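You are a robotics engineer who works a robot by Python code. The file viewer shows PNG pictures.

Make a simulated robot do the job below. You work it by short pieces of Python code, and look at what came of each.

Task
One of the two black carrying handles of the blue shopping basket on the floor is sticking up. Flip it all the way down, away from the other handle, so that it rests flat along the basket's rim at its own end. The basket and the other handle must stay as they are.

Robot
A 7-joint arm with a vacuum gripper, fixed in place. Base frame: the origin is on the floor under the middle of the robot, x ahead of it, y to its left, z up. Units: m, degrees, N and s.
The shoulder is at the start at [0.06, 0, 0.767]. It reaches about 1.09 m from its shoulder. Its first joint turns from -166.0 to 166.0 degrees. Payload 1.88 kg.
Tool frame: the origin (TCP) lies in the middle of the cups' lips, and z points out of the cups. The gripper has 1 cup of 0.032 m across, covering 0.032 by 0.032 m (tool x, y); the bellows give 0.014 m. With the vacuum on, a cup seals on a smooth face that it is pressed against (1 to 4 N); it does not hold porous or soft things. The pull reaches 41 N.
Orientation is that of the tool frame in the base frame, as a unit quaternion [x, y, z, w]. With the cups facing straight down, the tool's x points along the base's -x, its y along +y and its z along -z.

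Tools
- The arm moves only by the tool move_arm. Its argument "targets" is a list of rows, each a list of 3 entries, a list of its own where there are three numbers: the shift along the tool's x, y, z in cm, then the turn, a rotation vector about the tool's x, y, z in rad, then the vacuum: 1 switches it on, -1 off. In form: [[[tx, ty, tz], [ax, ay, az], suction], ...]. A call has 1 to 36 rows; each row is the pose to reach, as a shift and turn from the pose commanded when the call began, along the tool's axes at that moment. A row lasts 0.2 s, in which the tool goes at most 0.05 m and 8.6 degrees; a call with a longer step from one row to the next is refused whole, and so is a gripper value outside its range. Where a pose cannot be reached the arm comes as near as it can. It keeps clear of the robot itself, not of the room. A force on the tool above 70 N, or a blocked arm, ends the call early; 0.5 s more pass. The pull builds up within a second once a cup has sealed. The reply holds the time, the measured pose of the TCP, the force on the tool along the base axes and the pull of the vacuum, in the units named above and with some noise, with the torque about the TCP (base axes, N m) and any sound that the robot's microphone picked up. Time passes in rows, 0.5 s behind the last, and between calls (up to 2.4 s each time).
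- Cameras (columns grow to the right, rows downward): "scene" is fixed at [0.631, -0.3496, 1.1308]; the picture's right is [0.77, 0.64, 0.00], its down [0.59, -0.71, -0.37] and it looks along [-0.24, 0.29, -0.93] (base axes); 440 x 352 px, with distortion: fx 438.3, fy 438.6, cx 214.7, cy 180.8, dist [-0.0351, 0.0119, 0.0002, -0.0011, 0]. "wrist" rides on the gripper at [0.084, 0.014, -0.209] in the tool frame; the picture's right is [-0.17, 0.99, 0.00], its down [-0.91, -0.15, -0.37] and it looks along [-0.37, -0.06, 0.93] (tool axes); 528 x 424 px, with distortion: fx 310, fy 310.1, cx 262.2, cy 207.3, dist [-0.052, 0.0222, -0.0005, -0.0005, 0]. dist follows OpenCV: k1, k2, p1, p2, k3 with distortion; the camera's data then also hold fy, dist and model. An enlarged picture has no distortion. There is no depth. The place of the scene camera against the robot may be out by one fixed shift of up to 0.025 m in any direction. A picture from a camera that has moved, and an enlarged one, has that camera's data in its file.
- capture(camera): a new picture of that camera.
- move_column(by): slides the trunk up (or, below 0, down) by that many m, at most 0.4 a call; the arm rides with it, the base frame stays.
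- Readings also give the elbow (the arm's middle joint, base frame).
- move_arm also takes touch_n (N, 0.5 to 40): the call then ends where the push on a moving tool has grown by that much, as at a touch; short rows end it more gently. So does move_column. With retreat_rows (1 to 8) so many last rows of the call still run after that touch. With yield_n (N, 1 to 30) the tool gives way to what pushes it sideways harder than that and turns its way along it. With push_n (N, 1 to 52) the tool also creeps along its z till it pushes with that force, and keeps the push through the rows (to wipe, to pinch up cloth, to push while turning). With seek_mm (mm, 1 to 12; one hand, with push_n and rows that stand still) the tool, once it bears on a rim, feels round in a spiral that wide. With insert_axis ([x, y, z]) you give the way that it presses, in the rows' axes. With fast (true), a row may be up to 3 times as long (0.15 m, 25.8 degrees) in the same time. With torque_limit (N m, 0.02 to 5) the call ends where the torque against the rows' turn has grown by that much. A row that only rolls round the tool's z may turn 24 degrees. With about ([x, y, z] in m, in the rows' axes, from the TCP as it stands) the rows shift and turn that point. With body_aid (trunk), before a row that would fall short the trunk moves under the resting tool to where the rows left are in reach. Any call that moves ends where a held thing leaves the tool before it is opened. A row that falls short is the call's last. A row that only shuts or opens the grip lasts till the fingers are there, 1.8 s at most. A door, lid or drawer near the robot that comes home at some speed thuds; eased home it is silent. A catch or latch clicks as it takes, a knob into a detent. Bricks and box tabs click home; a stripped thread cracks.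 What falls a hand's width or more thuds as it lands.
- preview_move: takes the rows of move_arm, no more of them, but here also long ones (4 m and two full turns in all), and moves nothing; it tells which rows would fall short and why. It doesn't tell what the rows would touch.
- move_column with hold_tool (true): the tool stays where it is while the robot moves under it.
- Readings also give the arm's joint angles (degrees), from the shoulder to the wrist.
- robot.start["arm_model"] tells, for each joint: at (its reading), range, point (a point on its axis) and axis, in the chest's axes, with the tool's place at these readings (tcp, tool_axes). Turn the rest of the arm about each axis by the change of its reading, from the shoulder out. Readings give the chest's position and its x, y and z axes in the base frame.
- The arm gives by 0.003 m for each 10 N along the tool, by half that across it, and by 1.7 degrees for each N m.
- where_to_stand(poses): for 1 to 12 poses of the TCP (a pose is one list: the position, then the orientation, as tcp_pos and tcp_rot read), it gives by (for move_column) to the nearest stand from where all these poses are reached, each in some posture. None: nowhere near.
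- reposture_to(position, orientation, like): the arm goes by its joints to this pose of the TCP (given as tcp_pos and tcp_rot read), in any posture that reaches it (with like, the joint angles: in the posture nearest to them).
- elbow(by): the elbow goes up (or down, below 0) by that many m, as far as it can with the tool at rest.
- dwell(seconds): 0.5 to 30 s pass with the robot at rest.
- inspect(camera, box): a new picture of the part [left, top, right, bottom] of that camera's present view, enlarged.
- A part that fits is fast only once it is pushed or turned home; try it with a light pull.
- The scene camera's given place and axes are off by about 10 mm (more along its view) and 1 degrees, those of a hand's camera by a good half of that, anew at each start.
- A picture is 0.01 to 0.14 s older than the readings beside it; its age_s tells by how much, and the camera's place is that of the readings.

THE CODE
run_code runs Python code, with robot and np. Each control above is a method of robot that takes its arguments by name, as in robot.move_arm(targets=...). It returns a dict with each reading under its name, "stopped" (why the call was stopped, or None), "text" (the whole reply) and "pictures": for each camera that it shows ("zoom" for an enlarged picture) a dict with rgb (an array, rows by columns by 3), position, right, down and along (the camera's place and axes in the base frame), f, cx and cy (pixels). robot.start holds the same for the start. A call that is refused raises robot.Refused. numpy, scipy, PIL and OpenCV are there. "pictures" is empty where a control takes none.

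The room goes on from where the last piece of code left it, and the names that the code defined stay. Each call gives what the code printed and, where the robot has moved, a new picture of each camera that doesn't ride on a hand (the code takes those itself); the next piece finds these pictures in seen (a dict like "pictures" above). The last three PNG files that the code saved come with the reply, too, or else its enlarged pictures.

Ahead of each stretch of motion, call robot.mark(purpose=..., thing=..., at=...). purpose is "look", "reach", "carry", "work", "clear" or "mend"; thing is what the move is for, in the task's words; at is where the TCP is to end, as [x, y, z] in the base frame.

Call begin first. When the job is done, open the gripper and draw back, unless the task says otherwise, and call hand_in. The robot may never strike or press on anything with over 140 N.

Request:
begin()

```text
The code runs in /workdir/runs/start0.
t: 0.0
tcp_pos: [0.3795, -0.3941, 0.538]
tcp_rot: [-0.001, 1.0, 0.0, 0.0]
wrist_force: [-0.1, -0.6, -1.0]
wrist_torque: [-0.01, 0.03, -0.01]
pull: 0.1
joint angles: [50.8, 16.9, 20.8, 97.6, -13.7, 52.1, -64.5]
elbow: [0.1931, -0.1621, 1.0905]
trunk travel left (down, up): [-0.21, 0.38]
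chest position: [0.0004, -0.0005, 0.7657]
chest axes: [[1.0, 0.0, -0.0002], [0.0, 1.0, 0.0004], [0.0002, -0.0004, 1.0]]
at 0 s; pictures: scene
```

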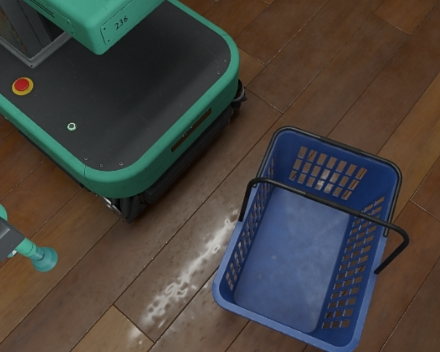

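```python
print(robot.start.keys())
print(robot.start['arm_model'])
from PIL import Image
s=robot.start['pictures']['scene']
print({k:v for k,v in s.items() if k!='rgb'})
z=robot.inspect(camera='scene',box=[190,110,430,352])
Z=z['pictures']['zoom']; print({k:v for k,v in Z.items() if k!='rgb'},Z['rgb'].shape)
Image.fromarray(Z['rgb']).save('z0.png')
w=robot.capture(camera='wrist')
W0=w['pictures']['wrist'];print({k:v for k,v in W0.items() if k!='rgb'})
Image.fromarray(W0['rgb']).save('w0.png')
```

```text
dict_keys(['stopped', 'text', 't', 'tcp_pos', 'tcp_rot', 'wrist_force', 'wrist_torque', 'pull', 'joint angles', 'elbow', 'trunk travel left (down, up)', 'chest position', 'chest axes', 'pictures', 'arm_model'])
{'at': [50.82, 16.87, 20.82, 97.62, -13.73, 52.08, -64.54], 'range': [[-164.0, 164.0], [-84.0, 118.0], [-26.0, 95.0], [2.0, 147.0], [-164.0, 164.0], [-164.0, 164.0], [-172.0, 172.0]], 'point': [[0.0599, 0.0002, -0.1724], [0.0598, 0.0003, 0.0006], [0.0961, -0.0442, 0.1904], [0.1924, -0.1624, 0.3231], [0.2646, -0.2509, 0.264], [0.3802, -0.3928, 0.0791], [0.3802, -0.3928, 0.0091]], 'axis': [[0.0002, -0.0004, -1.0], [0.7752, 0.6317, -0.0001], [0.7752, 0.6317, -0.0001], [0.7752, 0.6317, -0.0001], [0.4444, -0.5454, -0.7107], [0.782, 0.3719, -0.5001], [0.0002, -0.0004, -1.0]], 'slides': [False, False, False, False, False, False, False], 'tcp': [0.3802, -0.3929, -0.2269], 'tool_axes': [[-1.0, 0.0002, -0.0002], [0.0002, 1.0, -0.0004], [0.0002, -0.0004, -1.0]]}
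{'position': array([ 0.631 , -0.3496,  1.1308]), 'right': array([0.7703, 0.6377, 0.    ]), 'down': array([ 0.5919, -0.7149, -0.3723]), 'along': array([-0.2375,  0.2868, -0.9281]), 'f': 438.3, 'cx': 214.7, 'cy': 180.8, 'fy': 438.6, 'dist': array([-0.0351,  0.0119,  0.0002, -0.0011,  0.    ]), 'model': 'radial', 'age_s': 0.122}
{'position': array([ 0.631 , -0.3496,  1.1308]), 'right': array([0.7703, 0.6377, 0.    ]), 'down': array([ 0.5919, -0.7149, -0.3723]), 'along': array([-0.2375,  0.2868, -0.9281]), 'f': 628.0, 'cx': 108.1, 'cy': 102.3, 'age_s': 0.122} (351, 440, 3)
{'position': array([ 0.2952, -0.3806,  0.7481]), 'right': array([ 1.656e-01,  9.862e-01, -5.000e-04]), 'down': array([ 0.9146, -0.1534,  0.374 ]), 'along': array([ 0.3688, -0.0624, -0.9274]), 'f': 310.0, 'cx': 262.2, 'cy': 207.3, 'fy': 310.1, 'dist': array([-0.052 ,  0.0222, -0.0005, -0.0005,  0.    ]), 'model': 'radial', 'age_s': 0.029}
at 0 s; pictures: z0.png, w0.png
```

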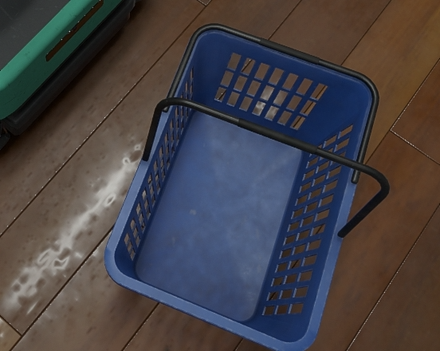

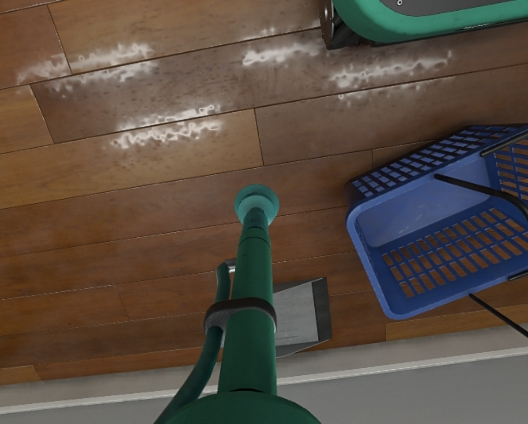

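```python
def zoom(cam,box,name,scale=2):
    z=robot.inspect(camera=cam,box=box)['pictures']['zoom']
    im=Image.fromarray(z['rgb']); 
    if scale!=1: im=im.resize((im.width*scale,im.height*scale),Image.BICUBIC)
    im.save(name); z['scale']=scale
    print(name,z['rgb'].shape,z['f'],z['cx'],z['cy'])
    return z
Za=zoom('scene',[205,160,305,240],'za.png')
Zb=zoom('scene',[335,200,435,280],'zb.png')
Zw=zoom('wrist',[328,110,528,350],'zw.png')
```

```text
za.png (351, 440, 3) 1918.7 43.1 91.0
zb.png (351, 440, 3) 1888.9 -520.4 -82.0
zw.png (425, 528, 3) 532.4 45.9 171.7
at 0 s; pictures: za.png, zb.png, zw.png
```

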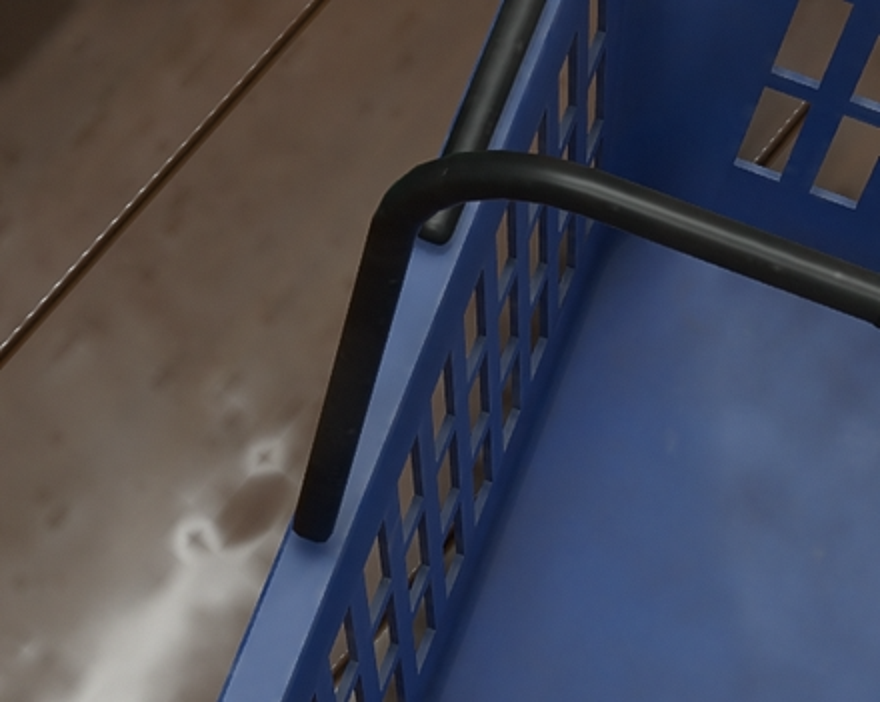

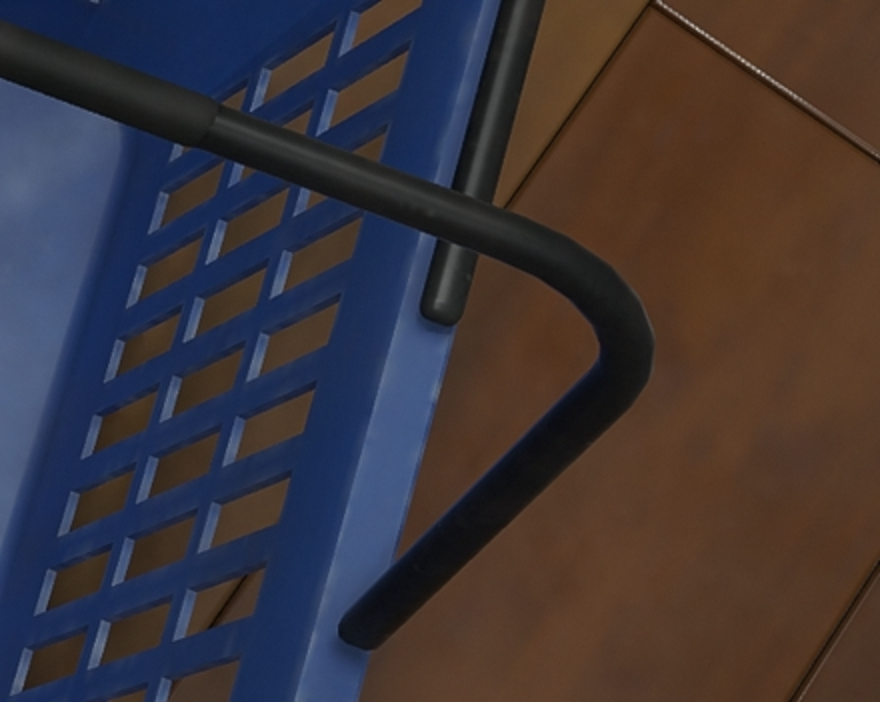

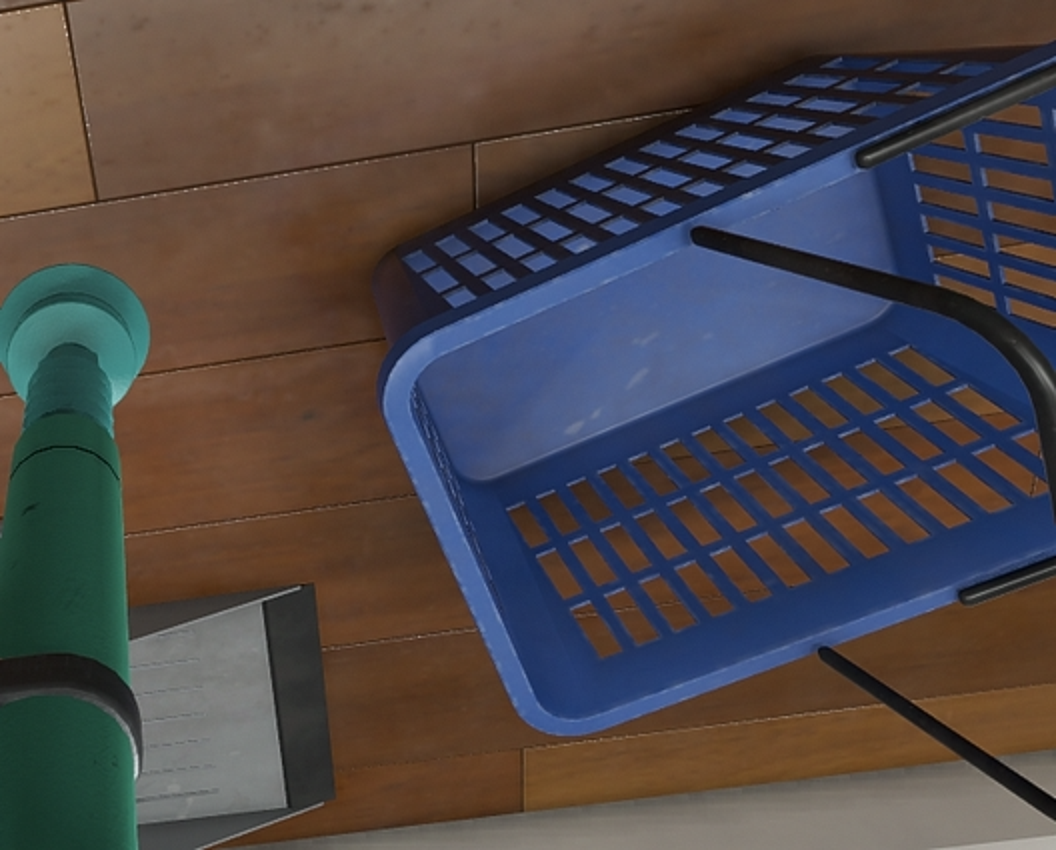

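```python
def ray(p,u,v):
    sc=p.get('scale',1)
    u=(u+0.5)/sc-0.5; v=(v+0.5)/sc-0.5
    if 'dist' in p:
        import cv2
        K=np.array([[p['f'],0,p['cx']],[0,p['fy'],p['cy']],[0,0,1]])
        x,y=cv2.undistortPoints(np.array([[[u,v]]],float),K,np.array(p['dist']))[0,0]
    else:
        x=(u-p['cx'])/p['f']; y=(v-p['cy'])/p['f']
    d=np.array(p['along'])+x*np.array(p['right'])+y*np.array(p['down'])
    return np.array(p['position']),d/np.linalg.norm(d)
def tri(*rs):
    A=np.zeros((3,3));b=np.zeros(3)
    for o,d in rs:
        M=np.eye(3)-np.outer(d,d);A+=M;b+=M@o
    X=np.linalg.solve(A,b)
    return X,[np.linalg.norm(np.cross(X-o,d)) for o,d in rs]
def onz(r,z):
    o,d=r; return o+d*(z-o[2])/d[2]
np.set_printoptions(precision=4,suppress=True)
A1=tri(ray(Za,315,530),ray(Zw,698,236));A2=tri(ray(Zb,357,634),ray(Zw,824,653))
B1=tri(ray(Za,436,230),ray(Zw,866,157));B2=tri(ray(Zb,441,308),ray(Zw,967,596))
for n in (A1,A2,B1,B2):print(n)
Zc=zoom('scene',[260,110,420,238],'zc.png')
Zd=zoom('scene',[200,210,380,352],'zd.png')
Ze=zoom('scene',[235,150,425,300],'ze.png')
```

```text
(array([ 0.499 , -0.1009,  0.2186]), [np.float64(0.002239909883102407), np.float64(0.0022399098831023994)])
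(array([ 0.7882, -0.007 ,  0.2087]), [np.float64(0.002116817183802981), np.float64(0.002116817183802833)])
(array([ 0.4725, -0.0175,  0.2149]), [np.float64(0.0023806119454228116), np.float64(0.002380611945422821)])
(array([0.7616, 0.077 , 0.2058]), [np.float64(0.0018344025381741775), np.float64(0.0018344025381742248)])
zc.png (351, 440, 3) 1190.5 -123.2 193.9
zd.png (351, 440, 3) 1060.8 35.4 -69.2
ze.png (351, 440, 3) 1002.5 -46.6 73.1
at 0 s; pictures: zc.png, zd.png, ze.png
```

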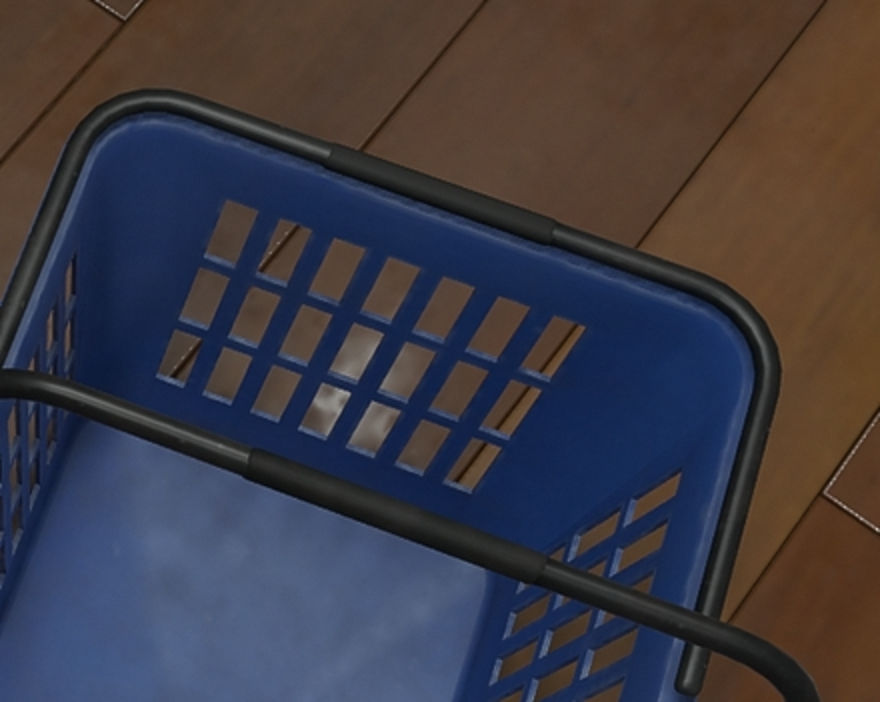

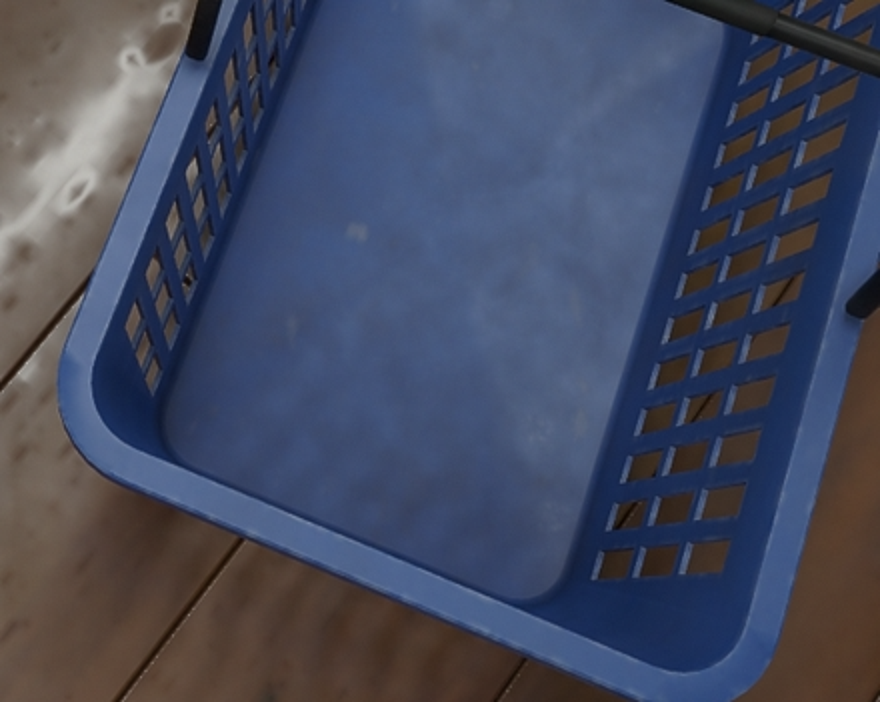

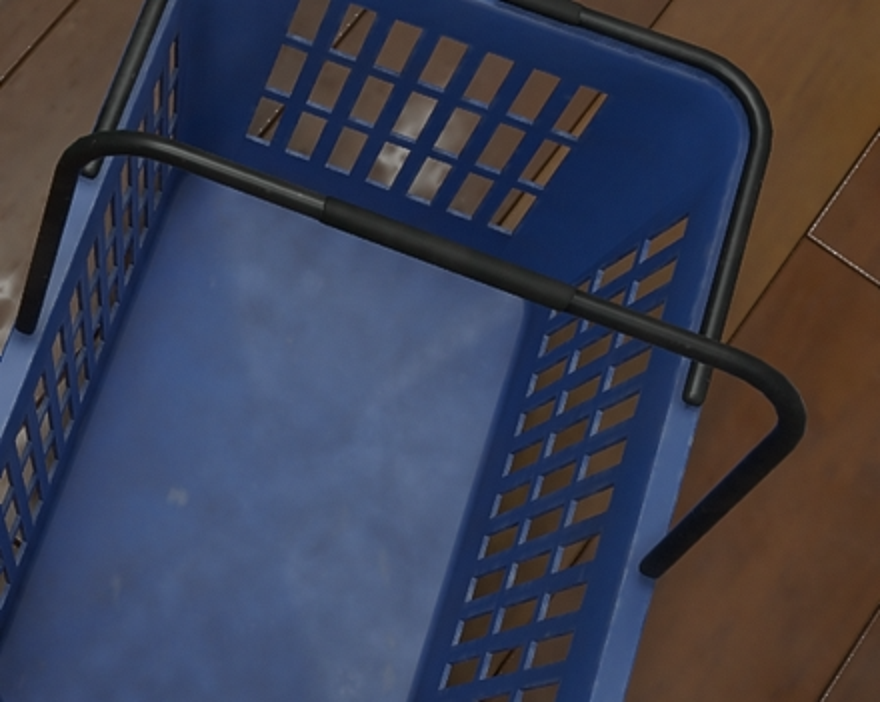

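```python
a1,a2,b1,b2=A1[0],A2[0],B1[0],B2[0]
for zz in (0.205,0.212,0.22):
    p=[onz(ray(Za,315,530),zz),onz(ray(Zb,357,634),zz),onz(ray(Za,436,230),zz),onz(ray(Zb,441,308),zz)]
    g=[onz(ray(Zc,331,157),zz),onz(ray(Zc,553,232),zz)]
    e=p[1]-p[0];W=np.linalg.norm(e);e/=W
    n=np.array([-e[1],e[0],0])
    C=(p[0]+p[1])/2;CB=(p[2]+p[3])/2
    print(zz,'C',C,'e',e,np.degrees(np.arctan2(e[1],e[0])),'W',W,'B off',(CB-C)@e,(CB-C)@n)
    print(' flat grip',[((q-CB)@e,(q-CB)@n) for q in g])
    L=np.mean([(q-CB)@n for q in g])
    for uv in ((250,461),(543,569)):
        o,d=ray(Zc,*uv)
        ts=np.linspace(0.5,1.0,5001);P=o+ts[:,None]*d-C
        r=np.hypot(P@n,P[:,2]);i=np.argmax(r<L)
        print('  up',P[i]+C,P[i]@e,P[i]@n,P[i][2],np.degrees(np.arctan2(P[i][2],-P[i]@n)))
    for uv in ((300,543),(500,618)):
        q=onz(ray(Zd,*uv),zz-0.006)-C;print('  rim',q@e,q@n)
```

```text
0.205 C [ 0.6438 -0.0535  0.205 ] e [0.954  0.2999 0.    ] 17.45179602966071 W 0.3054760132697932 B off -0.0002972447781431202 0.08740668975453407
 flat grip [(np.float64(-0.04901541645863756), np.float64(0.17347120526396997)), (np.float64(0.05007926866725701), np.float64(0.17477649632295095))]
  up [ 0.5835 -0.0292  0.3741] -0.050249883826774956 0.04129640367660426 0.16910881401665712 103.72306162490504
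  up [0.6806 0.0016 0.3741] 0.05159775791423358 0.04154768459787743 0.16909046450976306 103.80481993201892
  rim -0.037248695099667294 -0.18106932501338194
  rim 0.0495255098347709 -0.1777236140404628
0.212 C [ 0.6437 -0.0558  0.212 ] e [0.954  0.2999 0.    ] 17.45179602966071 W 0.3031663004885353 B off -0.00029499730196356783 0.08674580529970392
 flat grip [(np.float64(-0.04864480950766489), np.float64(0.17215958457176023)), (np.float64(0.049700617899628215), np.float64(0.17345500628810465))]
  up [ 0.5838 -0.0316  0.3798] -0.049868494923570095 0.04099328687603836 0.16780858968558765 103.72770093004566
  up [ 0.6802 -0.0011  0.3798] 0.051211049974788585 0.041240724885785625 0.16779498775206103 103.8084765707692
  rim -0.03696395240337578 -0.17969550614231836
  rim 0.049158375052482085 -0.1763749292934714
0.22 C [ 0.6436 -0.0583  0.22  ] e [0.954  0.2999 0.    ] 17.451796029660706 W 0.3005266287385263 B off -0.00029242875775836394 0.085990508779898
 flat grip [(np.float64(-0.048221258706553374), np.float64(0.1706605894949491)), (np.float64(0.049267874165195125), np.float64(0.17194473196256624))]
  up [ 0.5843 -0.0344  0.3863] -0.04943350286110833 0.04064131550574232 0.16633575214516927 103.73024359039032
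  up [ 0.6798 -0.0041  0.3863] 0.05076909804399409 0.04088991378625219 0.16631444288611597 103.81272519604516
  rim -0.03663853217904279 -0.1781254274325314
  rim 0.04873879244415187 -0.1748335752969097
at 0 s; pictures: none, as the robot has not moved
```

```python
from scipy.spatial.transform import Rotation as Ro, Slerp
C=np.array([0.6437,-0.0558,0.212]);yaw=np.radians(17.6);L=0.173
e=np.array([np.cos(yaw),np.sin(yaw),0]);n=np.array([-e[1],e[0],0]);u=-n;Zu=np.array([0,0,1.])
def G(th): t=np.radians(th);return C+L*(np.cos(t)*u+np.sin(t)*Zu)
def dz(ph): t=np.radians(ph);return np.sin(t)*u-np.cos(t)*Zu
def Rt(ph):
    z=dz(ph);x=-e;return Ro.from_matrix(np.c_[x,np.cross(z,x),z])
pc=np.array(robot.start['tcp_pos']);Rc=Ro.from_quat(robot.start['tcp_rot'])
def rows(poses):
    return [[(Rc.inv().apply(p-pc)*100).tolist(),(Rc.inv()*R).as_rotvec().tolist(),-1] for p,R in poses]
for ph0 in (50,60,70):
    ps=[(G(104)+0.03*n+0.07*Zu,Rt(ph0)),(G(104)-0.035*dz(ph0),Rt(ph0))]
    for th in np.linspace(104,0,9):
        ph=ph0*th/104;ps.append((G(th)-0.007*dz(ph),Rt(ph)))
    print(ph0,robot.preview_move(targets=rows(ps))['text'])
    print(robot.where_to_stand(poses=[list(p)+list(R.as_quat()) for p,R in ps])['text'])
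Zg=zoom('scene',[295,175,368,233],'zg.png')
Zt=zoom('scene',[0,200,90,280],'zt.png')
```

```text
50 every row is in reach
by: -0.2
60 every row is in reach
by: -0.2
70 every row is in reach
by: -0.2
zg.png (351, 440, 3) 2615.1 -480.1 36.3
zt.png (351, 440, 3) 1904.7 961.3 -83.6
at 0 s; pictures: scene, zg.png, zt.png
```

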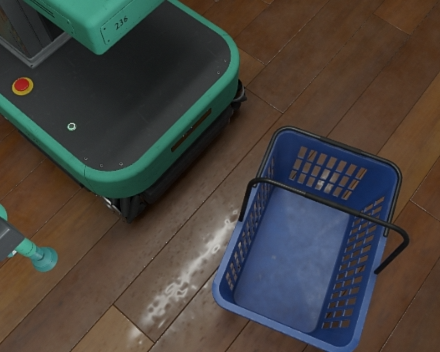

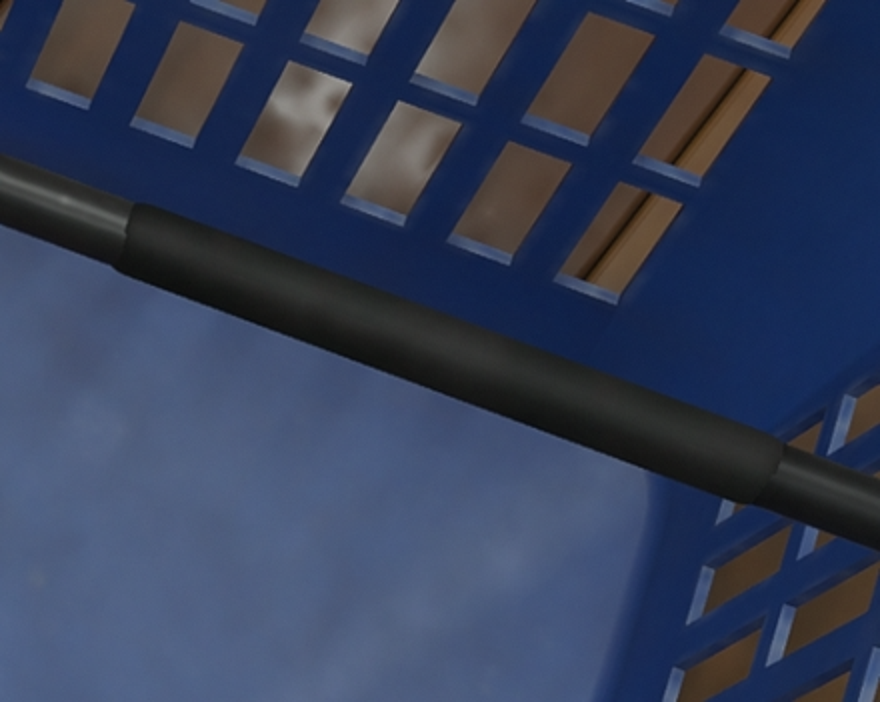

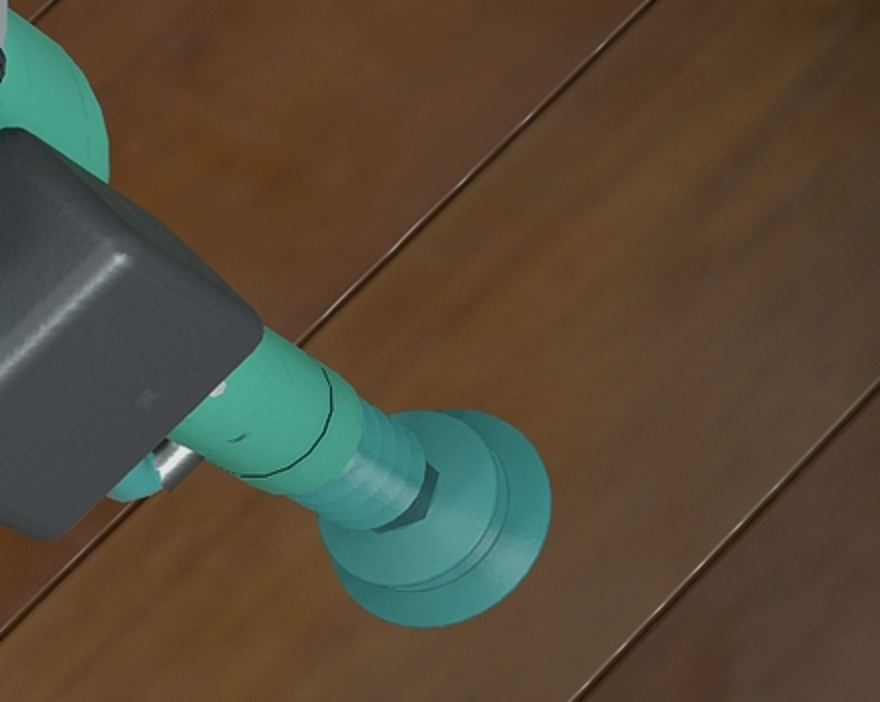

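```python
def proj(p,X):
    d=np.array(X)-p['position'];x=d@p['right']/(d@p['along']);y=d@p['down']/(d@p['along'])
    sc=p.get('scale',1)
    return np.array([(p['cx']+p['f']*x+.5)*sc-.5,(p['cy']+p['f']*y+.5)*sc-.5])
print(proj(Zt,pc),onz(ray(Zt,435,518),pc[2])-pc, proj(W0,pc))
M=robot.start['arm_model'];ch=np.array(robot.start['chest position'])
def fk(q,lift=0):
    R=Ro.identity();t=np.zeros(3);pts=[]
    for i in range(7):
        P=np.array(M['point'][i]);ax=np.array(M['axis'][i]);pts.append(R.apply(P)+t+ch+lift*Zu)
        Ri=Ro.from_rotvec(ax/np.linalg.norm(ax)*np.radians(q[i]-M['at'][i]))
        t=R.apply(P-Ri.apply(P))+t;R=R*Ri
    return R.apply(M['tcp'])+t+ch+lift*Zu,R*Ro.from_matrix(np.array(M['tool_axes']).T),pts
from scipy.optimize import least_squares
lo,hi=np.array(M['range']).T
def ik(p,R,q0,lift=0):
    def f(q):
        a,b,_=fk(q,lift);return np.r_[(a-p)*1000,(b*R.inv()).as_rotvec()*300,(q-q0)*0.02]
    r=least_squares(f,np.clip(q0,lo+.01,hi-.01),bounds=(lo,hi));return r.x,np.linalg.norm(r.fun[:6])
for lift in (0,-0.1):
    q=np.array(M['at']);ph0=60
    P1=G(104)+0.03*n+0.07*Zu;sl=Slerp([0,1],Ro.concatenate([Rc,Rt(ph0)]))
    ps=[(pc+(P1-pc)*s,sl(s)) for s in np.linspace(0.2,1,5)]
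    for th in np.linspace(104,0,9):
        ph=ph0*th/104;ps.append((G(th)-0.007*dz(ph),Rt(ph)))
    print('lift',lift)
    for p,R in ps:
        q,er=ik(p,R,q,lift);print(p,np.round(q),round(er,2))
for p,R in ps[4:]: print(robot.where_to_stand(poses=[list(p)+list(R.as_quat())])['text'])
```

```text
[506.1967 494.5164] [-0.0059 -0.0096  0.    ] [263.2272 208.1124]
lift 0
[ 0.428  -0.3127  0.5204] [ 35.   6.  30. 106. -26.  35. -33.] 0.01
[ 0.4765 -0.2314  0.5027] [ 16.  -3.  47. 101. -55.  35.   8.] 0.02
[ 0.525  -0.15    0.4851] [ -3.   1.  56.  92. -73.  49.  31.] 0.01
[ 0.5735 -0.0687  0.4675] [-18.  16.  55.  80. -82.  65.  38.] 0.0
[0.622  0.0127 0.4499] [-29.  36.  48.  65. -88.  83.  33.] 0.01
[ 0.6292 -0.0101  0.3834] [-26.  44.  49.  59. -91.  80.  38.] 0.0
[ 0.6411 -0.0476  0.3892] [-20.  38.  50.  63. -87.  69.  37.] 0.0
[ 0.6531 -0.0854  0.3862] [-13.  34.  50.  66. -82.  59.  33.] 0.0
[ 0.6645 -0.1214  0.3743] [ -6.  34.  47.  66. -75.  49.  26.] 0.0
[ 0.6748 -0.154   0.3544] [  1.  38.  43.  65. -64.  42.  16.] 0.0
[ 0.6835 -0.1814  0.3273] [  7.  44.  38.  63. -50.  37.   0.] 0.01
[ 0.6902 -0.2023  0.2946] [ 12.  52.  32.  59. -35.  37. -18.] 0.01
[ 0.6944 -0.2156  0.2579] [ 16.  61.  27.  53. -21.  42. -36.] 0.01
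[ 0.696  -0.2207  0.219 ] [ 19.  72.  21.  45. -13.  50. -50.] 0.01
lift -0.1
[ 0.428  -0.3127  0.5204] [ 35.   1.  21. 108. -25.  49. -43.] 0.01
[ 0.4765 -0.2314  0.5027] [ 16.  -4.  30. 109. -47.  45.  -7.] 0.01
[ 0.525  -0.15    0.4851] [ -3.  -1.  37. 104. -67.  54.  19.] 0.01
[ 0.5735 -0.0687  0.4675] [-18.  12.  39.  93. -79.  69.  29.] 0.0
[0.622  0.0127 0.4499] [-29.  29.  35.  80. -88.  86.  28.] 0.01
[ 0.6292 -0.0101  0.3834] [-26.  36.  38.  76. -90.  81.  34.] 0.0
[ 0.6411 -0.0476  0.3892] [-20.  30.  38.  79. -85.  71.  32.] 0.0
[ 0.6531 -0.0854  0.3862] [-13.  28.  36.  81. -79.  61.  27.] 0.0
[ 0.6645 -0.1214  0.3743] [ -6.  28.  34.  80. -71.  53.  19.] 0.0
[ 0.6748 -0.154   0.3544] [  1.  31.  31.  79. -60.  46.   8.] 0.0
[ 0.6835 -0.1814  0.3273] [  7.  37.  28.  75. -47.  42.  -7.] 0.01
[ 0.6902 -0.2023  0.2946] [ 12.  44.  24.  71. -33.  42. -23.] 0.01
[ 0.6944 -0.2156  0.2579] [ 16.  51.  21.  64. -22.  46. -38.] 0.0
[ 0.696  -0.2207  0.219 ] [ 19.  60.  18.  57. -14.  53. -51.] 0.0
by: 0.0
by: 0.0
by: 0.0
by: 0.0
by: 0.0
by: 0.0
by: 0.0
by: -0.1
by: -0.2
by: -0.2
at 0 s; pictures: scene
```

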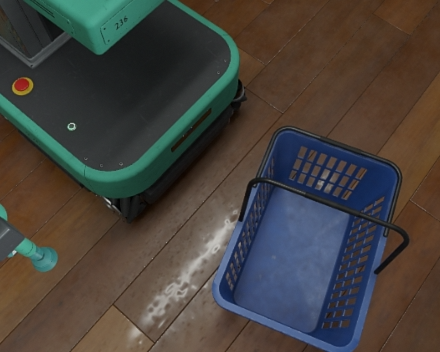

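```python
Wcup=zoom('wrist',[212,170,302,242],'wcup.png')
Wa=zoom('wrist',[420,125,520,205],'wa.png')
Wb=zoom('wrist',[440,245,528,316],'wb.png')
def bez(Ps,s):
    Ps=[np.array(p) for p in Ps]
    while len(Ps)>1: Ps=[a+(b-a)*s for a,b in zip(Ps,Ps[1:])]
    return Ps[0]
ph0=60
P1=G(104)-0.05*dz(ph0)
sl=Slerp([0,1],Ro.concatenate([Rc,Rt(ph0)]))
N=20
ss=[(1-np.cos(np.pi*k/N))/2 for k in range(1,N+1)]
ctrl=[pc,pc+(P1-pc)*np.array([.4,.35,0]),P1+0.09*Zu+0.005*n-0.02*e,P1]
app=[(bez(ctrl,s),sl(s)) for s in ss]
prev=pc
for p,R in app:
    bar=G(104)+np.linspace(-.16,.16,33)[:,None]*e
    print(p,round(np.linalg.norm(p-prev),3),round(np.min(np.linalg.norm(bar-p,axis=1)),3));prev=p
arc=[(G(th)-0.007*dz(ph0*th/104),Rt(ph0*th/104)) for th in np.linspace(104,0,9)]
print(robot.preview_move(targets=rows(app+arc+[(G(0)+0.015*u-0.02*Zu,Rt(0))]))['text'])
```

```text
wcup.png (425, 528, 3) 1815.1 294.5 220.1
wa.png (425, 528, 3) 1551.6 -800.5 429.5
wb.png (425, 528, 3) 1751.9 -1021.7 -212.8
[ 0.3813 -0.3914  0.538 ] 0.003 0.376
[ 0.3865 -0.3831  0.5379] 0.01 0.368
[ 0.3953 -0.3691  0.5376] 0.017 0.353
[ 0.4075 -0.349   0.5368] 0.023 0.333
[ 0.4227 -0.3228  0.5352] 0.03 0.307
[ 0.4408 -0.2909  0.5325] 0.037 0.276
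[ 0.4611 -0.254   0.5283] 0.042 0.242
[ 0.4827 -0.2136  0.5224] 0.046 0.206
[ 0.505  -0.1715  0.5147] 0.048 0.174
[ 0.5268 -0.1298  0.5052] 0.048 0.147
[ 0.5472 -0.0908  0.494 ] 0.045 0.123
[ 0.5655 -0.0564  0.4815] 0.041 0.103
[ 0.5809 -0.028   0.4682] 0.035 0.088
[ 0.5934 -0.0064  0.4546] 0.028 0.078
[0.6028 0.0087 0.4414] 0.022 0.069
[0.6094 0.018  0.4294] 0.017 0.063
[0.6137 0.0228 0.4192] 0.012 0.058
[0.6163 0.0248 0.4114] 0.008 0.054
[0.6176 0.0253 0.4065] 0.005 0.051
[0.618  0.0254 0.4049] 0.002 0.05
every row is in reach
at 0 s; pictures: scene, wcup.png, wa.png, wb.png
```

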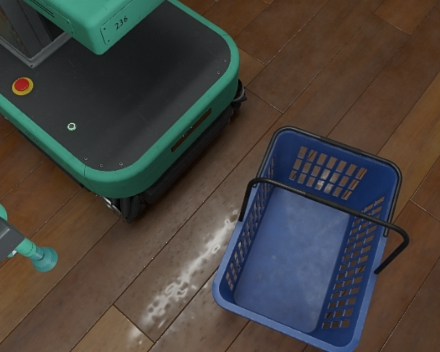

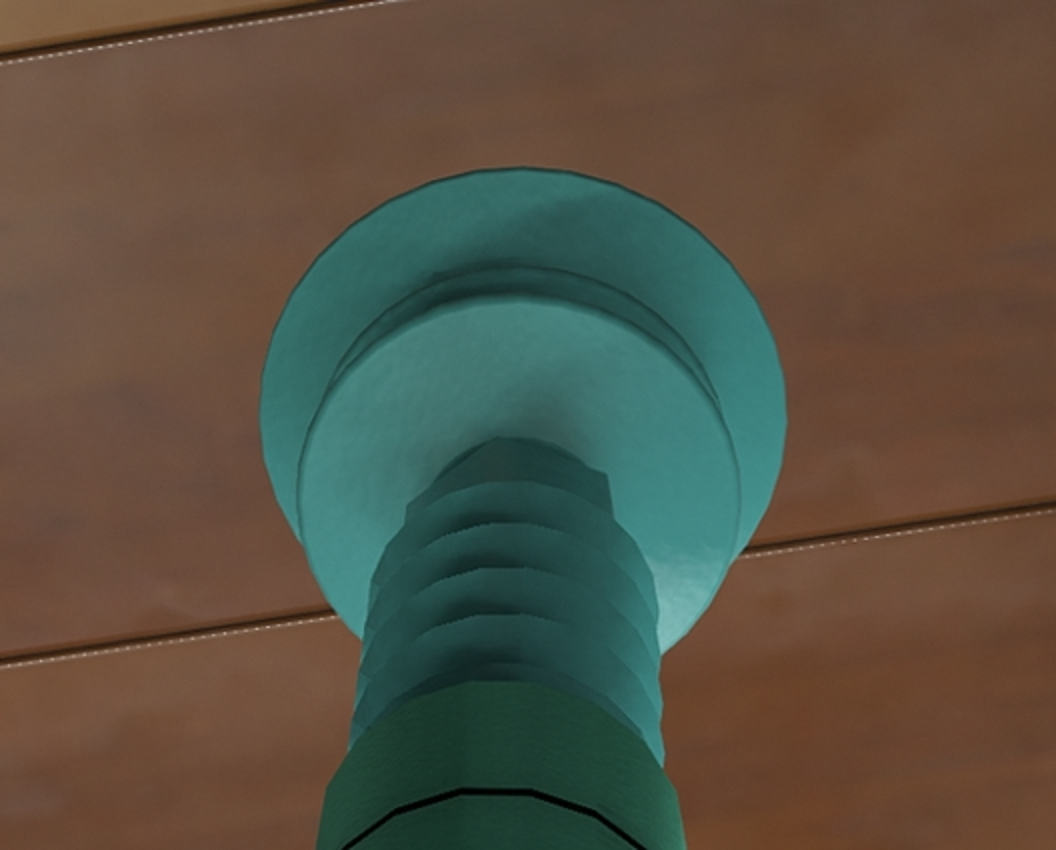

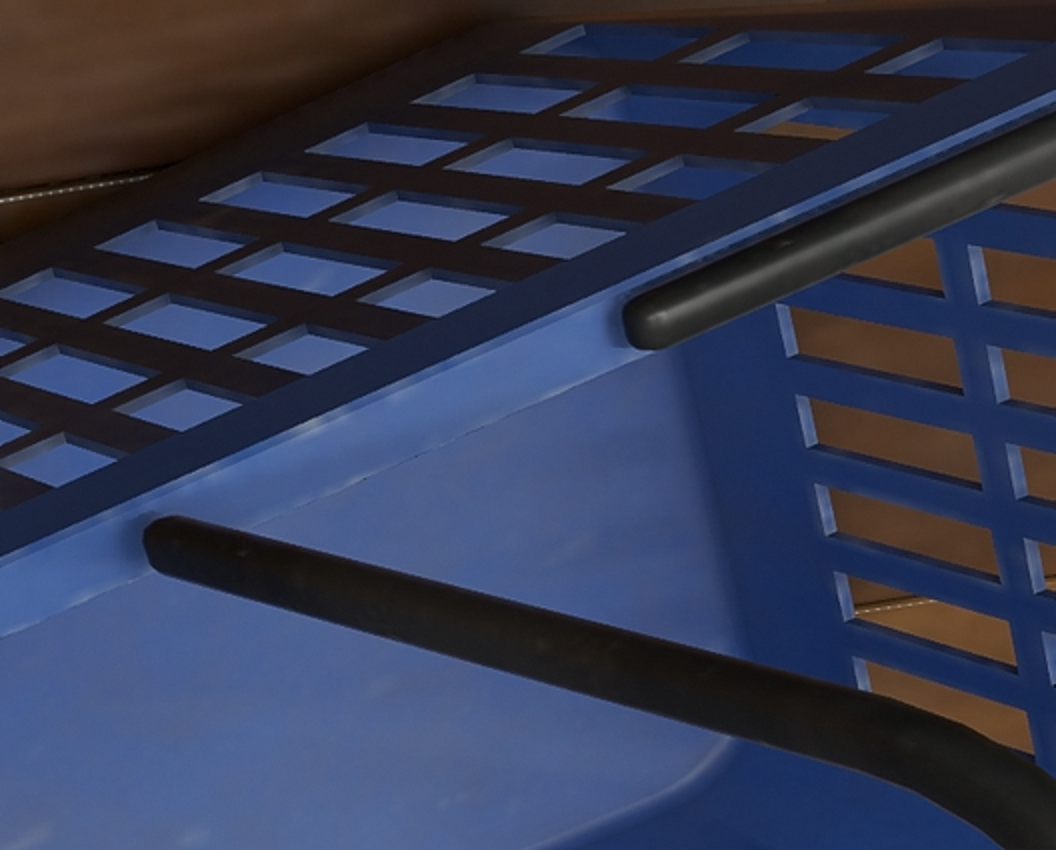

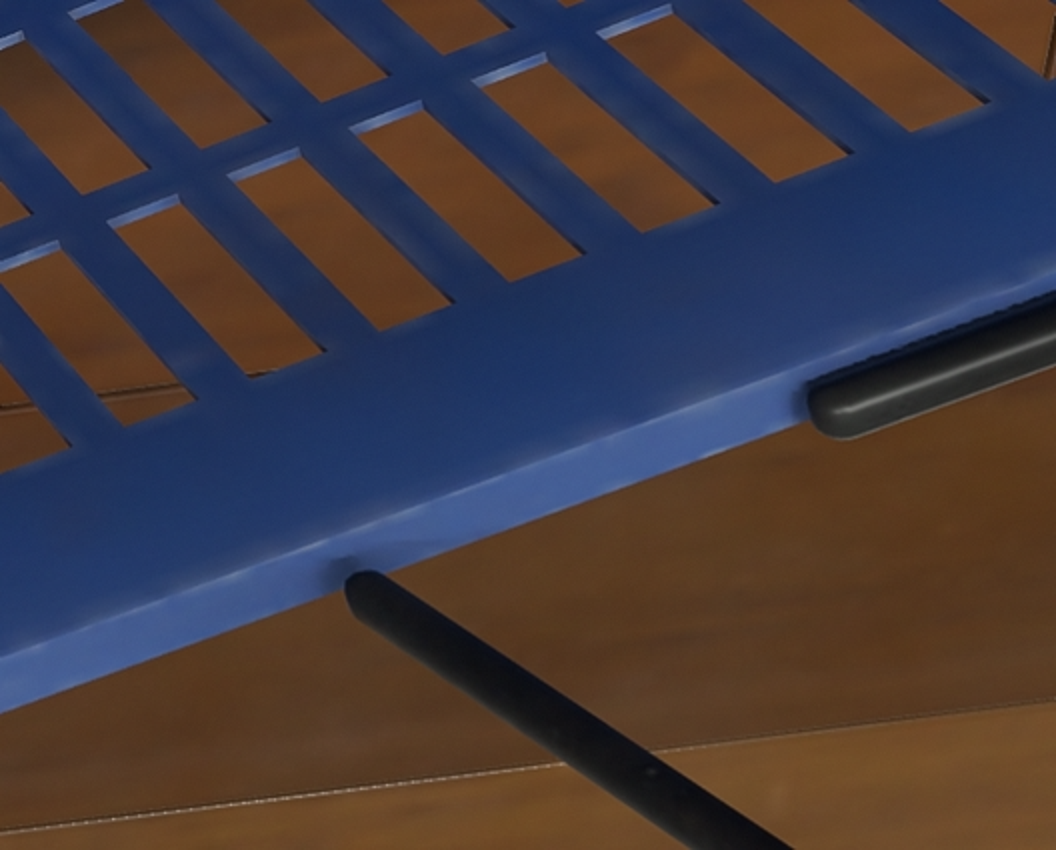

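```python
def go(poses,**kw):
    global pc,Rc
    r=robot.move_arm(targets=rows(poses),**kw)
    if r['stopped'] is None: pc,Rc=poses[-1]
    else: pc,Rc=np.array(r['tcp_pos']),Ro.from_quat(r['tcp_rot'])
    print(r['text']);return r
p_start,R_start=pc.copy(),Rc
robot.mark(purpose='reach',thing='the raised black handle of the basket',at=P1.tolist())
r1=go(app)
print(P1,Rt(ph0).as_quat())
W1=robot.capture(camera='wrist')['pictures']['wrist']
Image.fromarray(W1['rgb']).resize((1056,848),Image.BICUBIC).save('w1.png');W1['scale']=2
S1=zoom('scene',[260,110,420,238],'s1.png')
```

```text
t: 5.1
tcp_pos: [0.6195, 0.0247, 0.406]
tcp_rot: [-0.131, 0.856, -0.494, 0.077]
wrist_force: [0.7, -0.1, 0.4]
wrist_torque: [0.01, 0.04, 0.0]
pull: 0.1
joint angles: [-30.0, 45.6, 39.8, 67.3, -88.3, 81.6, 38.1]
elbow: [0.3577, 0.17, 0.883]
joints allow a turn about the tool's z of: [150.0, -210.0]
trunk travel left (down, up): [-0.21, 0.38]
chest position: [0.0003, 0.0007, 0.7661]
chest axes: [[1.0, 0.0, -0.0007], [0.0, 1.0, -0.0009], [0.0007, 0.0009, 1.0]]
[0.618  0.0254 0.4049] [-0.1325  0.8558 -0.4941  0.0765]
s1.png (351, 440, 3) 1190.5 -123.2 193.9
at 5 s; pictures: scene, w1.png, s1.png
```

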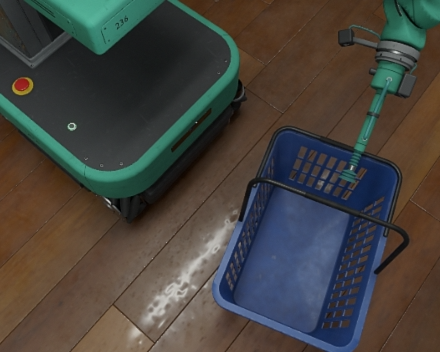

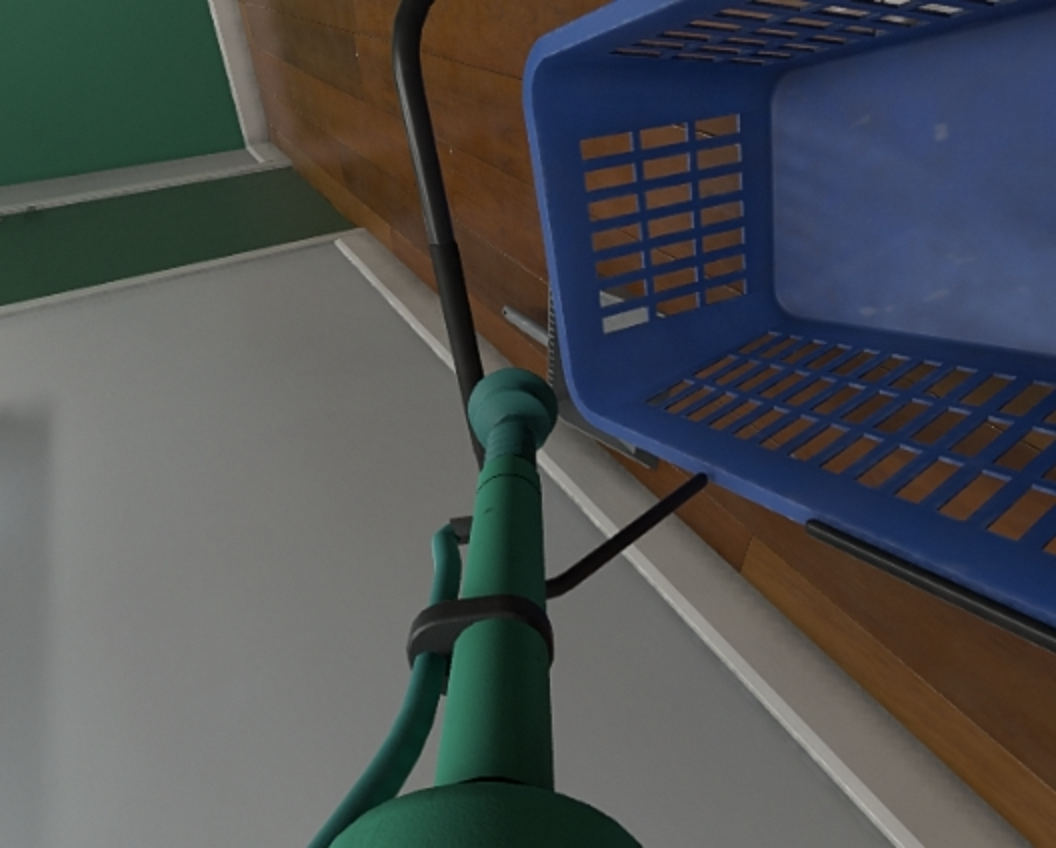

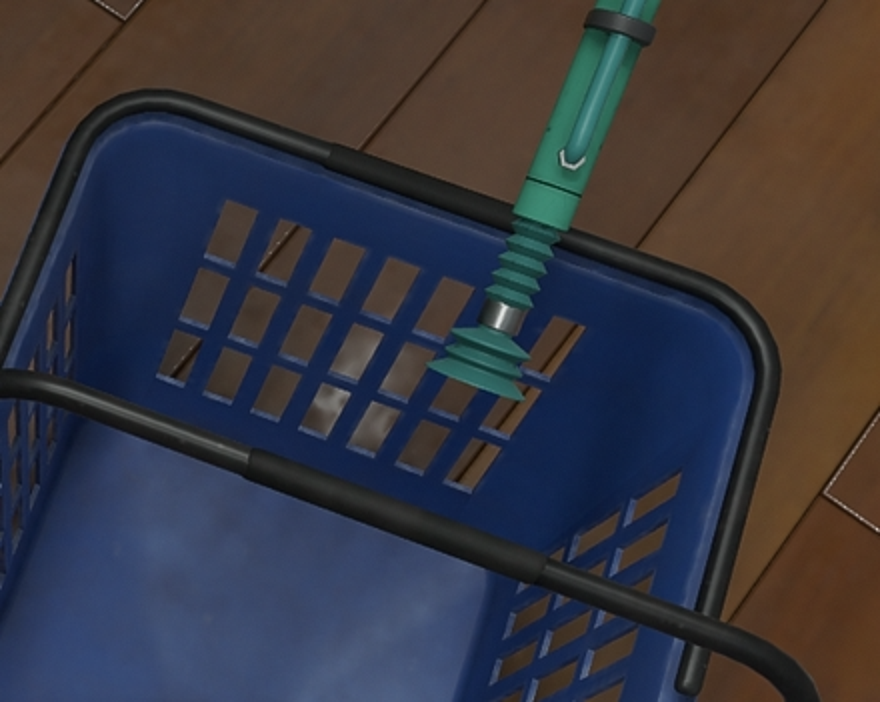

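```python
V1=zoom('wrist',[330,205,440,293],'v1.png')
V2=zoom('wrist',[180,95,330,215],'v2.png')
V3=zoom('wrist',[270,40,470,230],'v3.png')
```

```text
v1.png (425, 528, 3) 1444.9 -317.1 14.2
v2.png (425, 528, 3) 1081.4 289.1 396.5
v3.png (425, 528, 3) 675.4 22.6 374.2
at 5 s; pictures: v1.png, v2.png, v3.png
```

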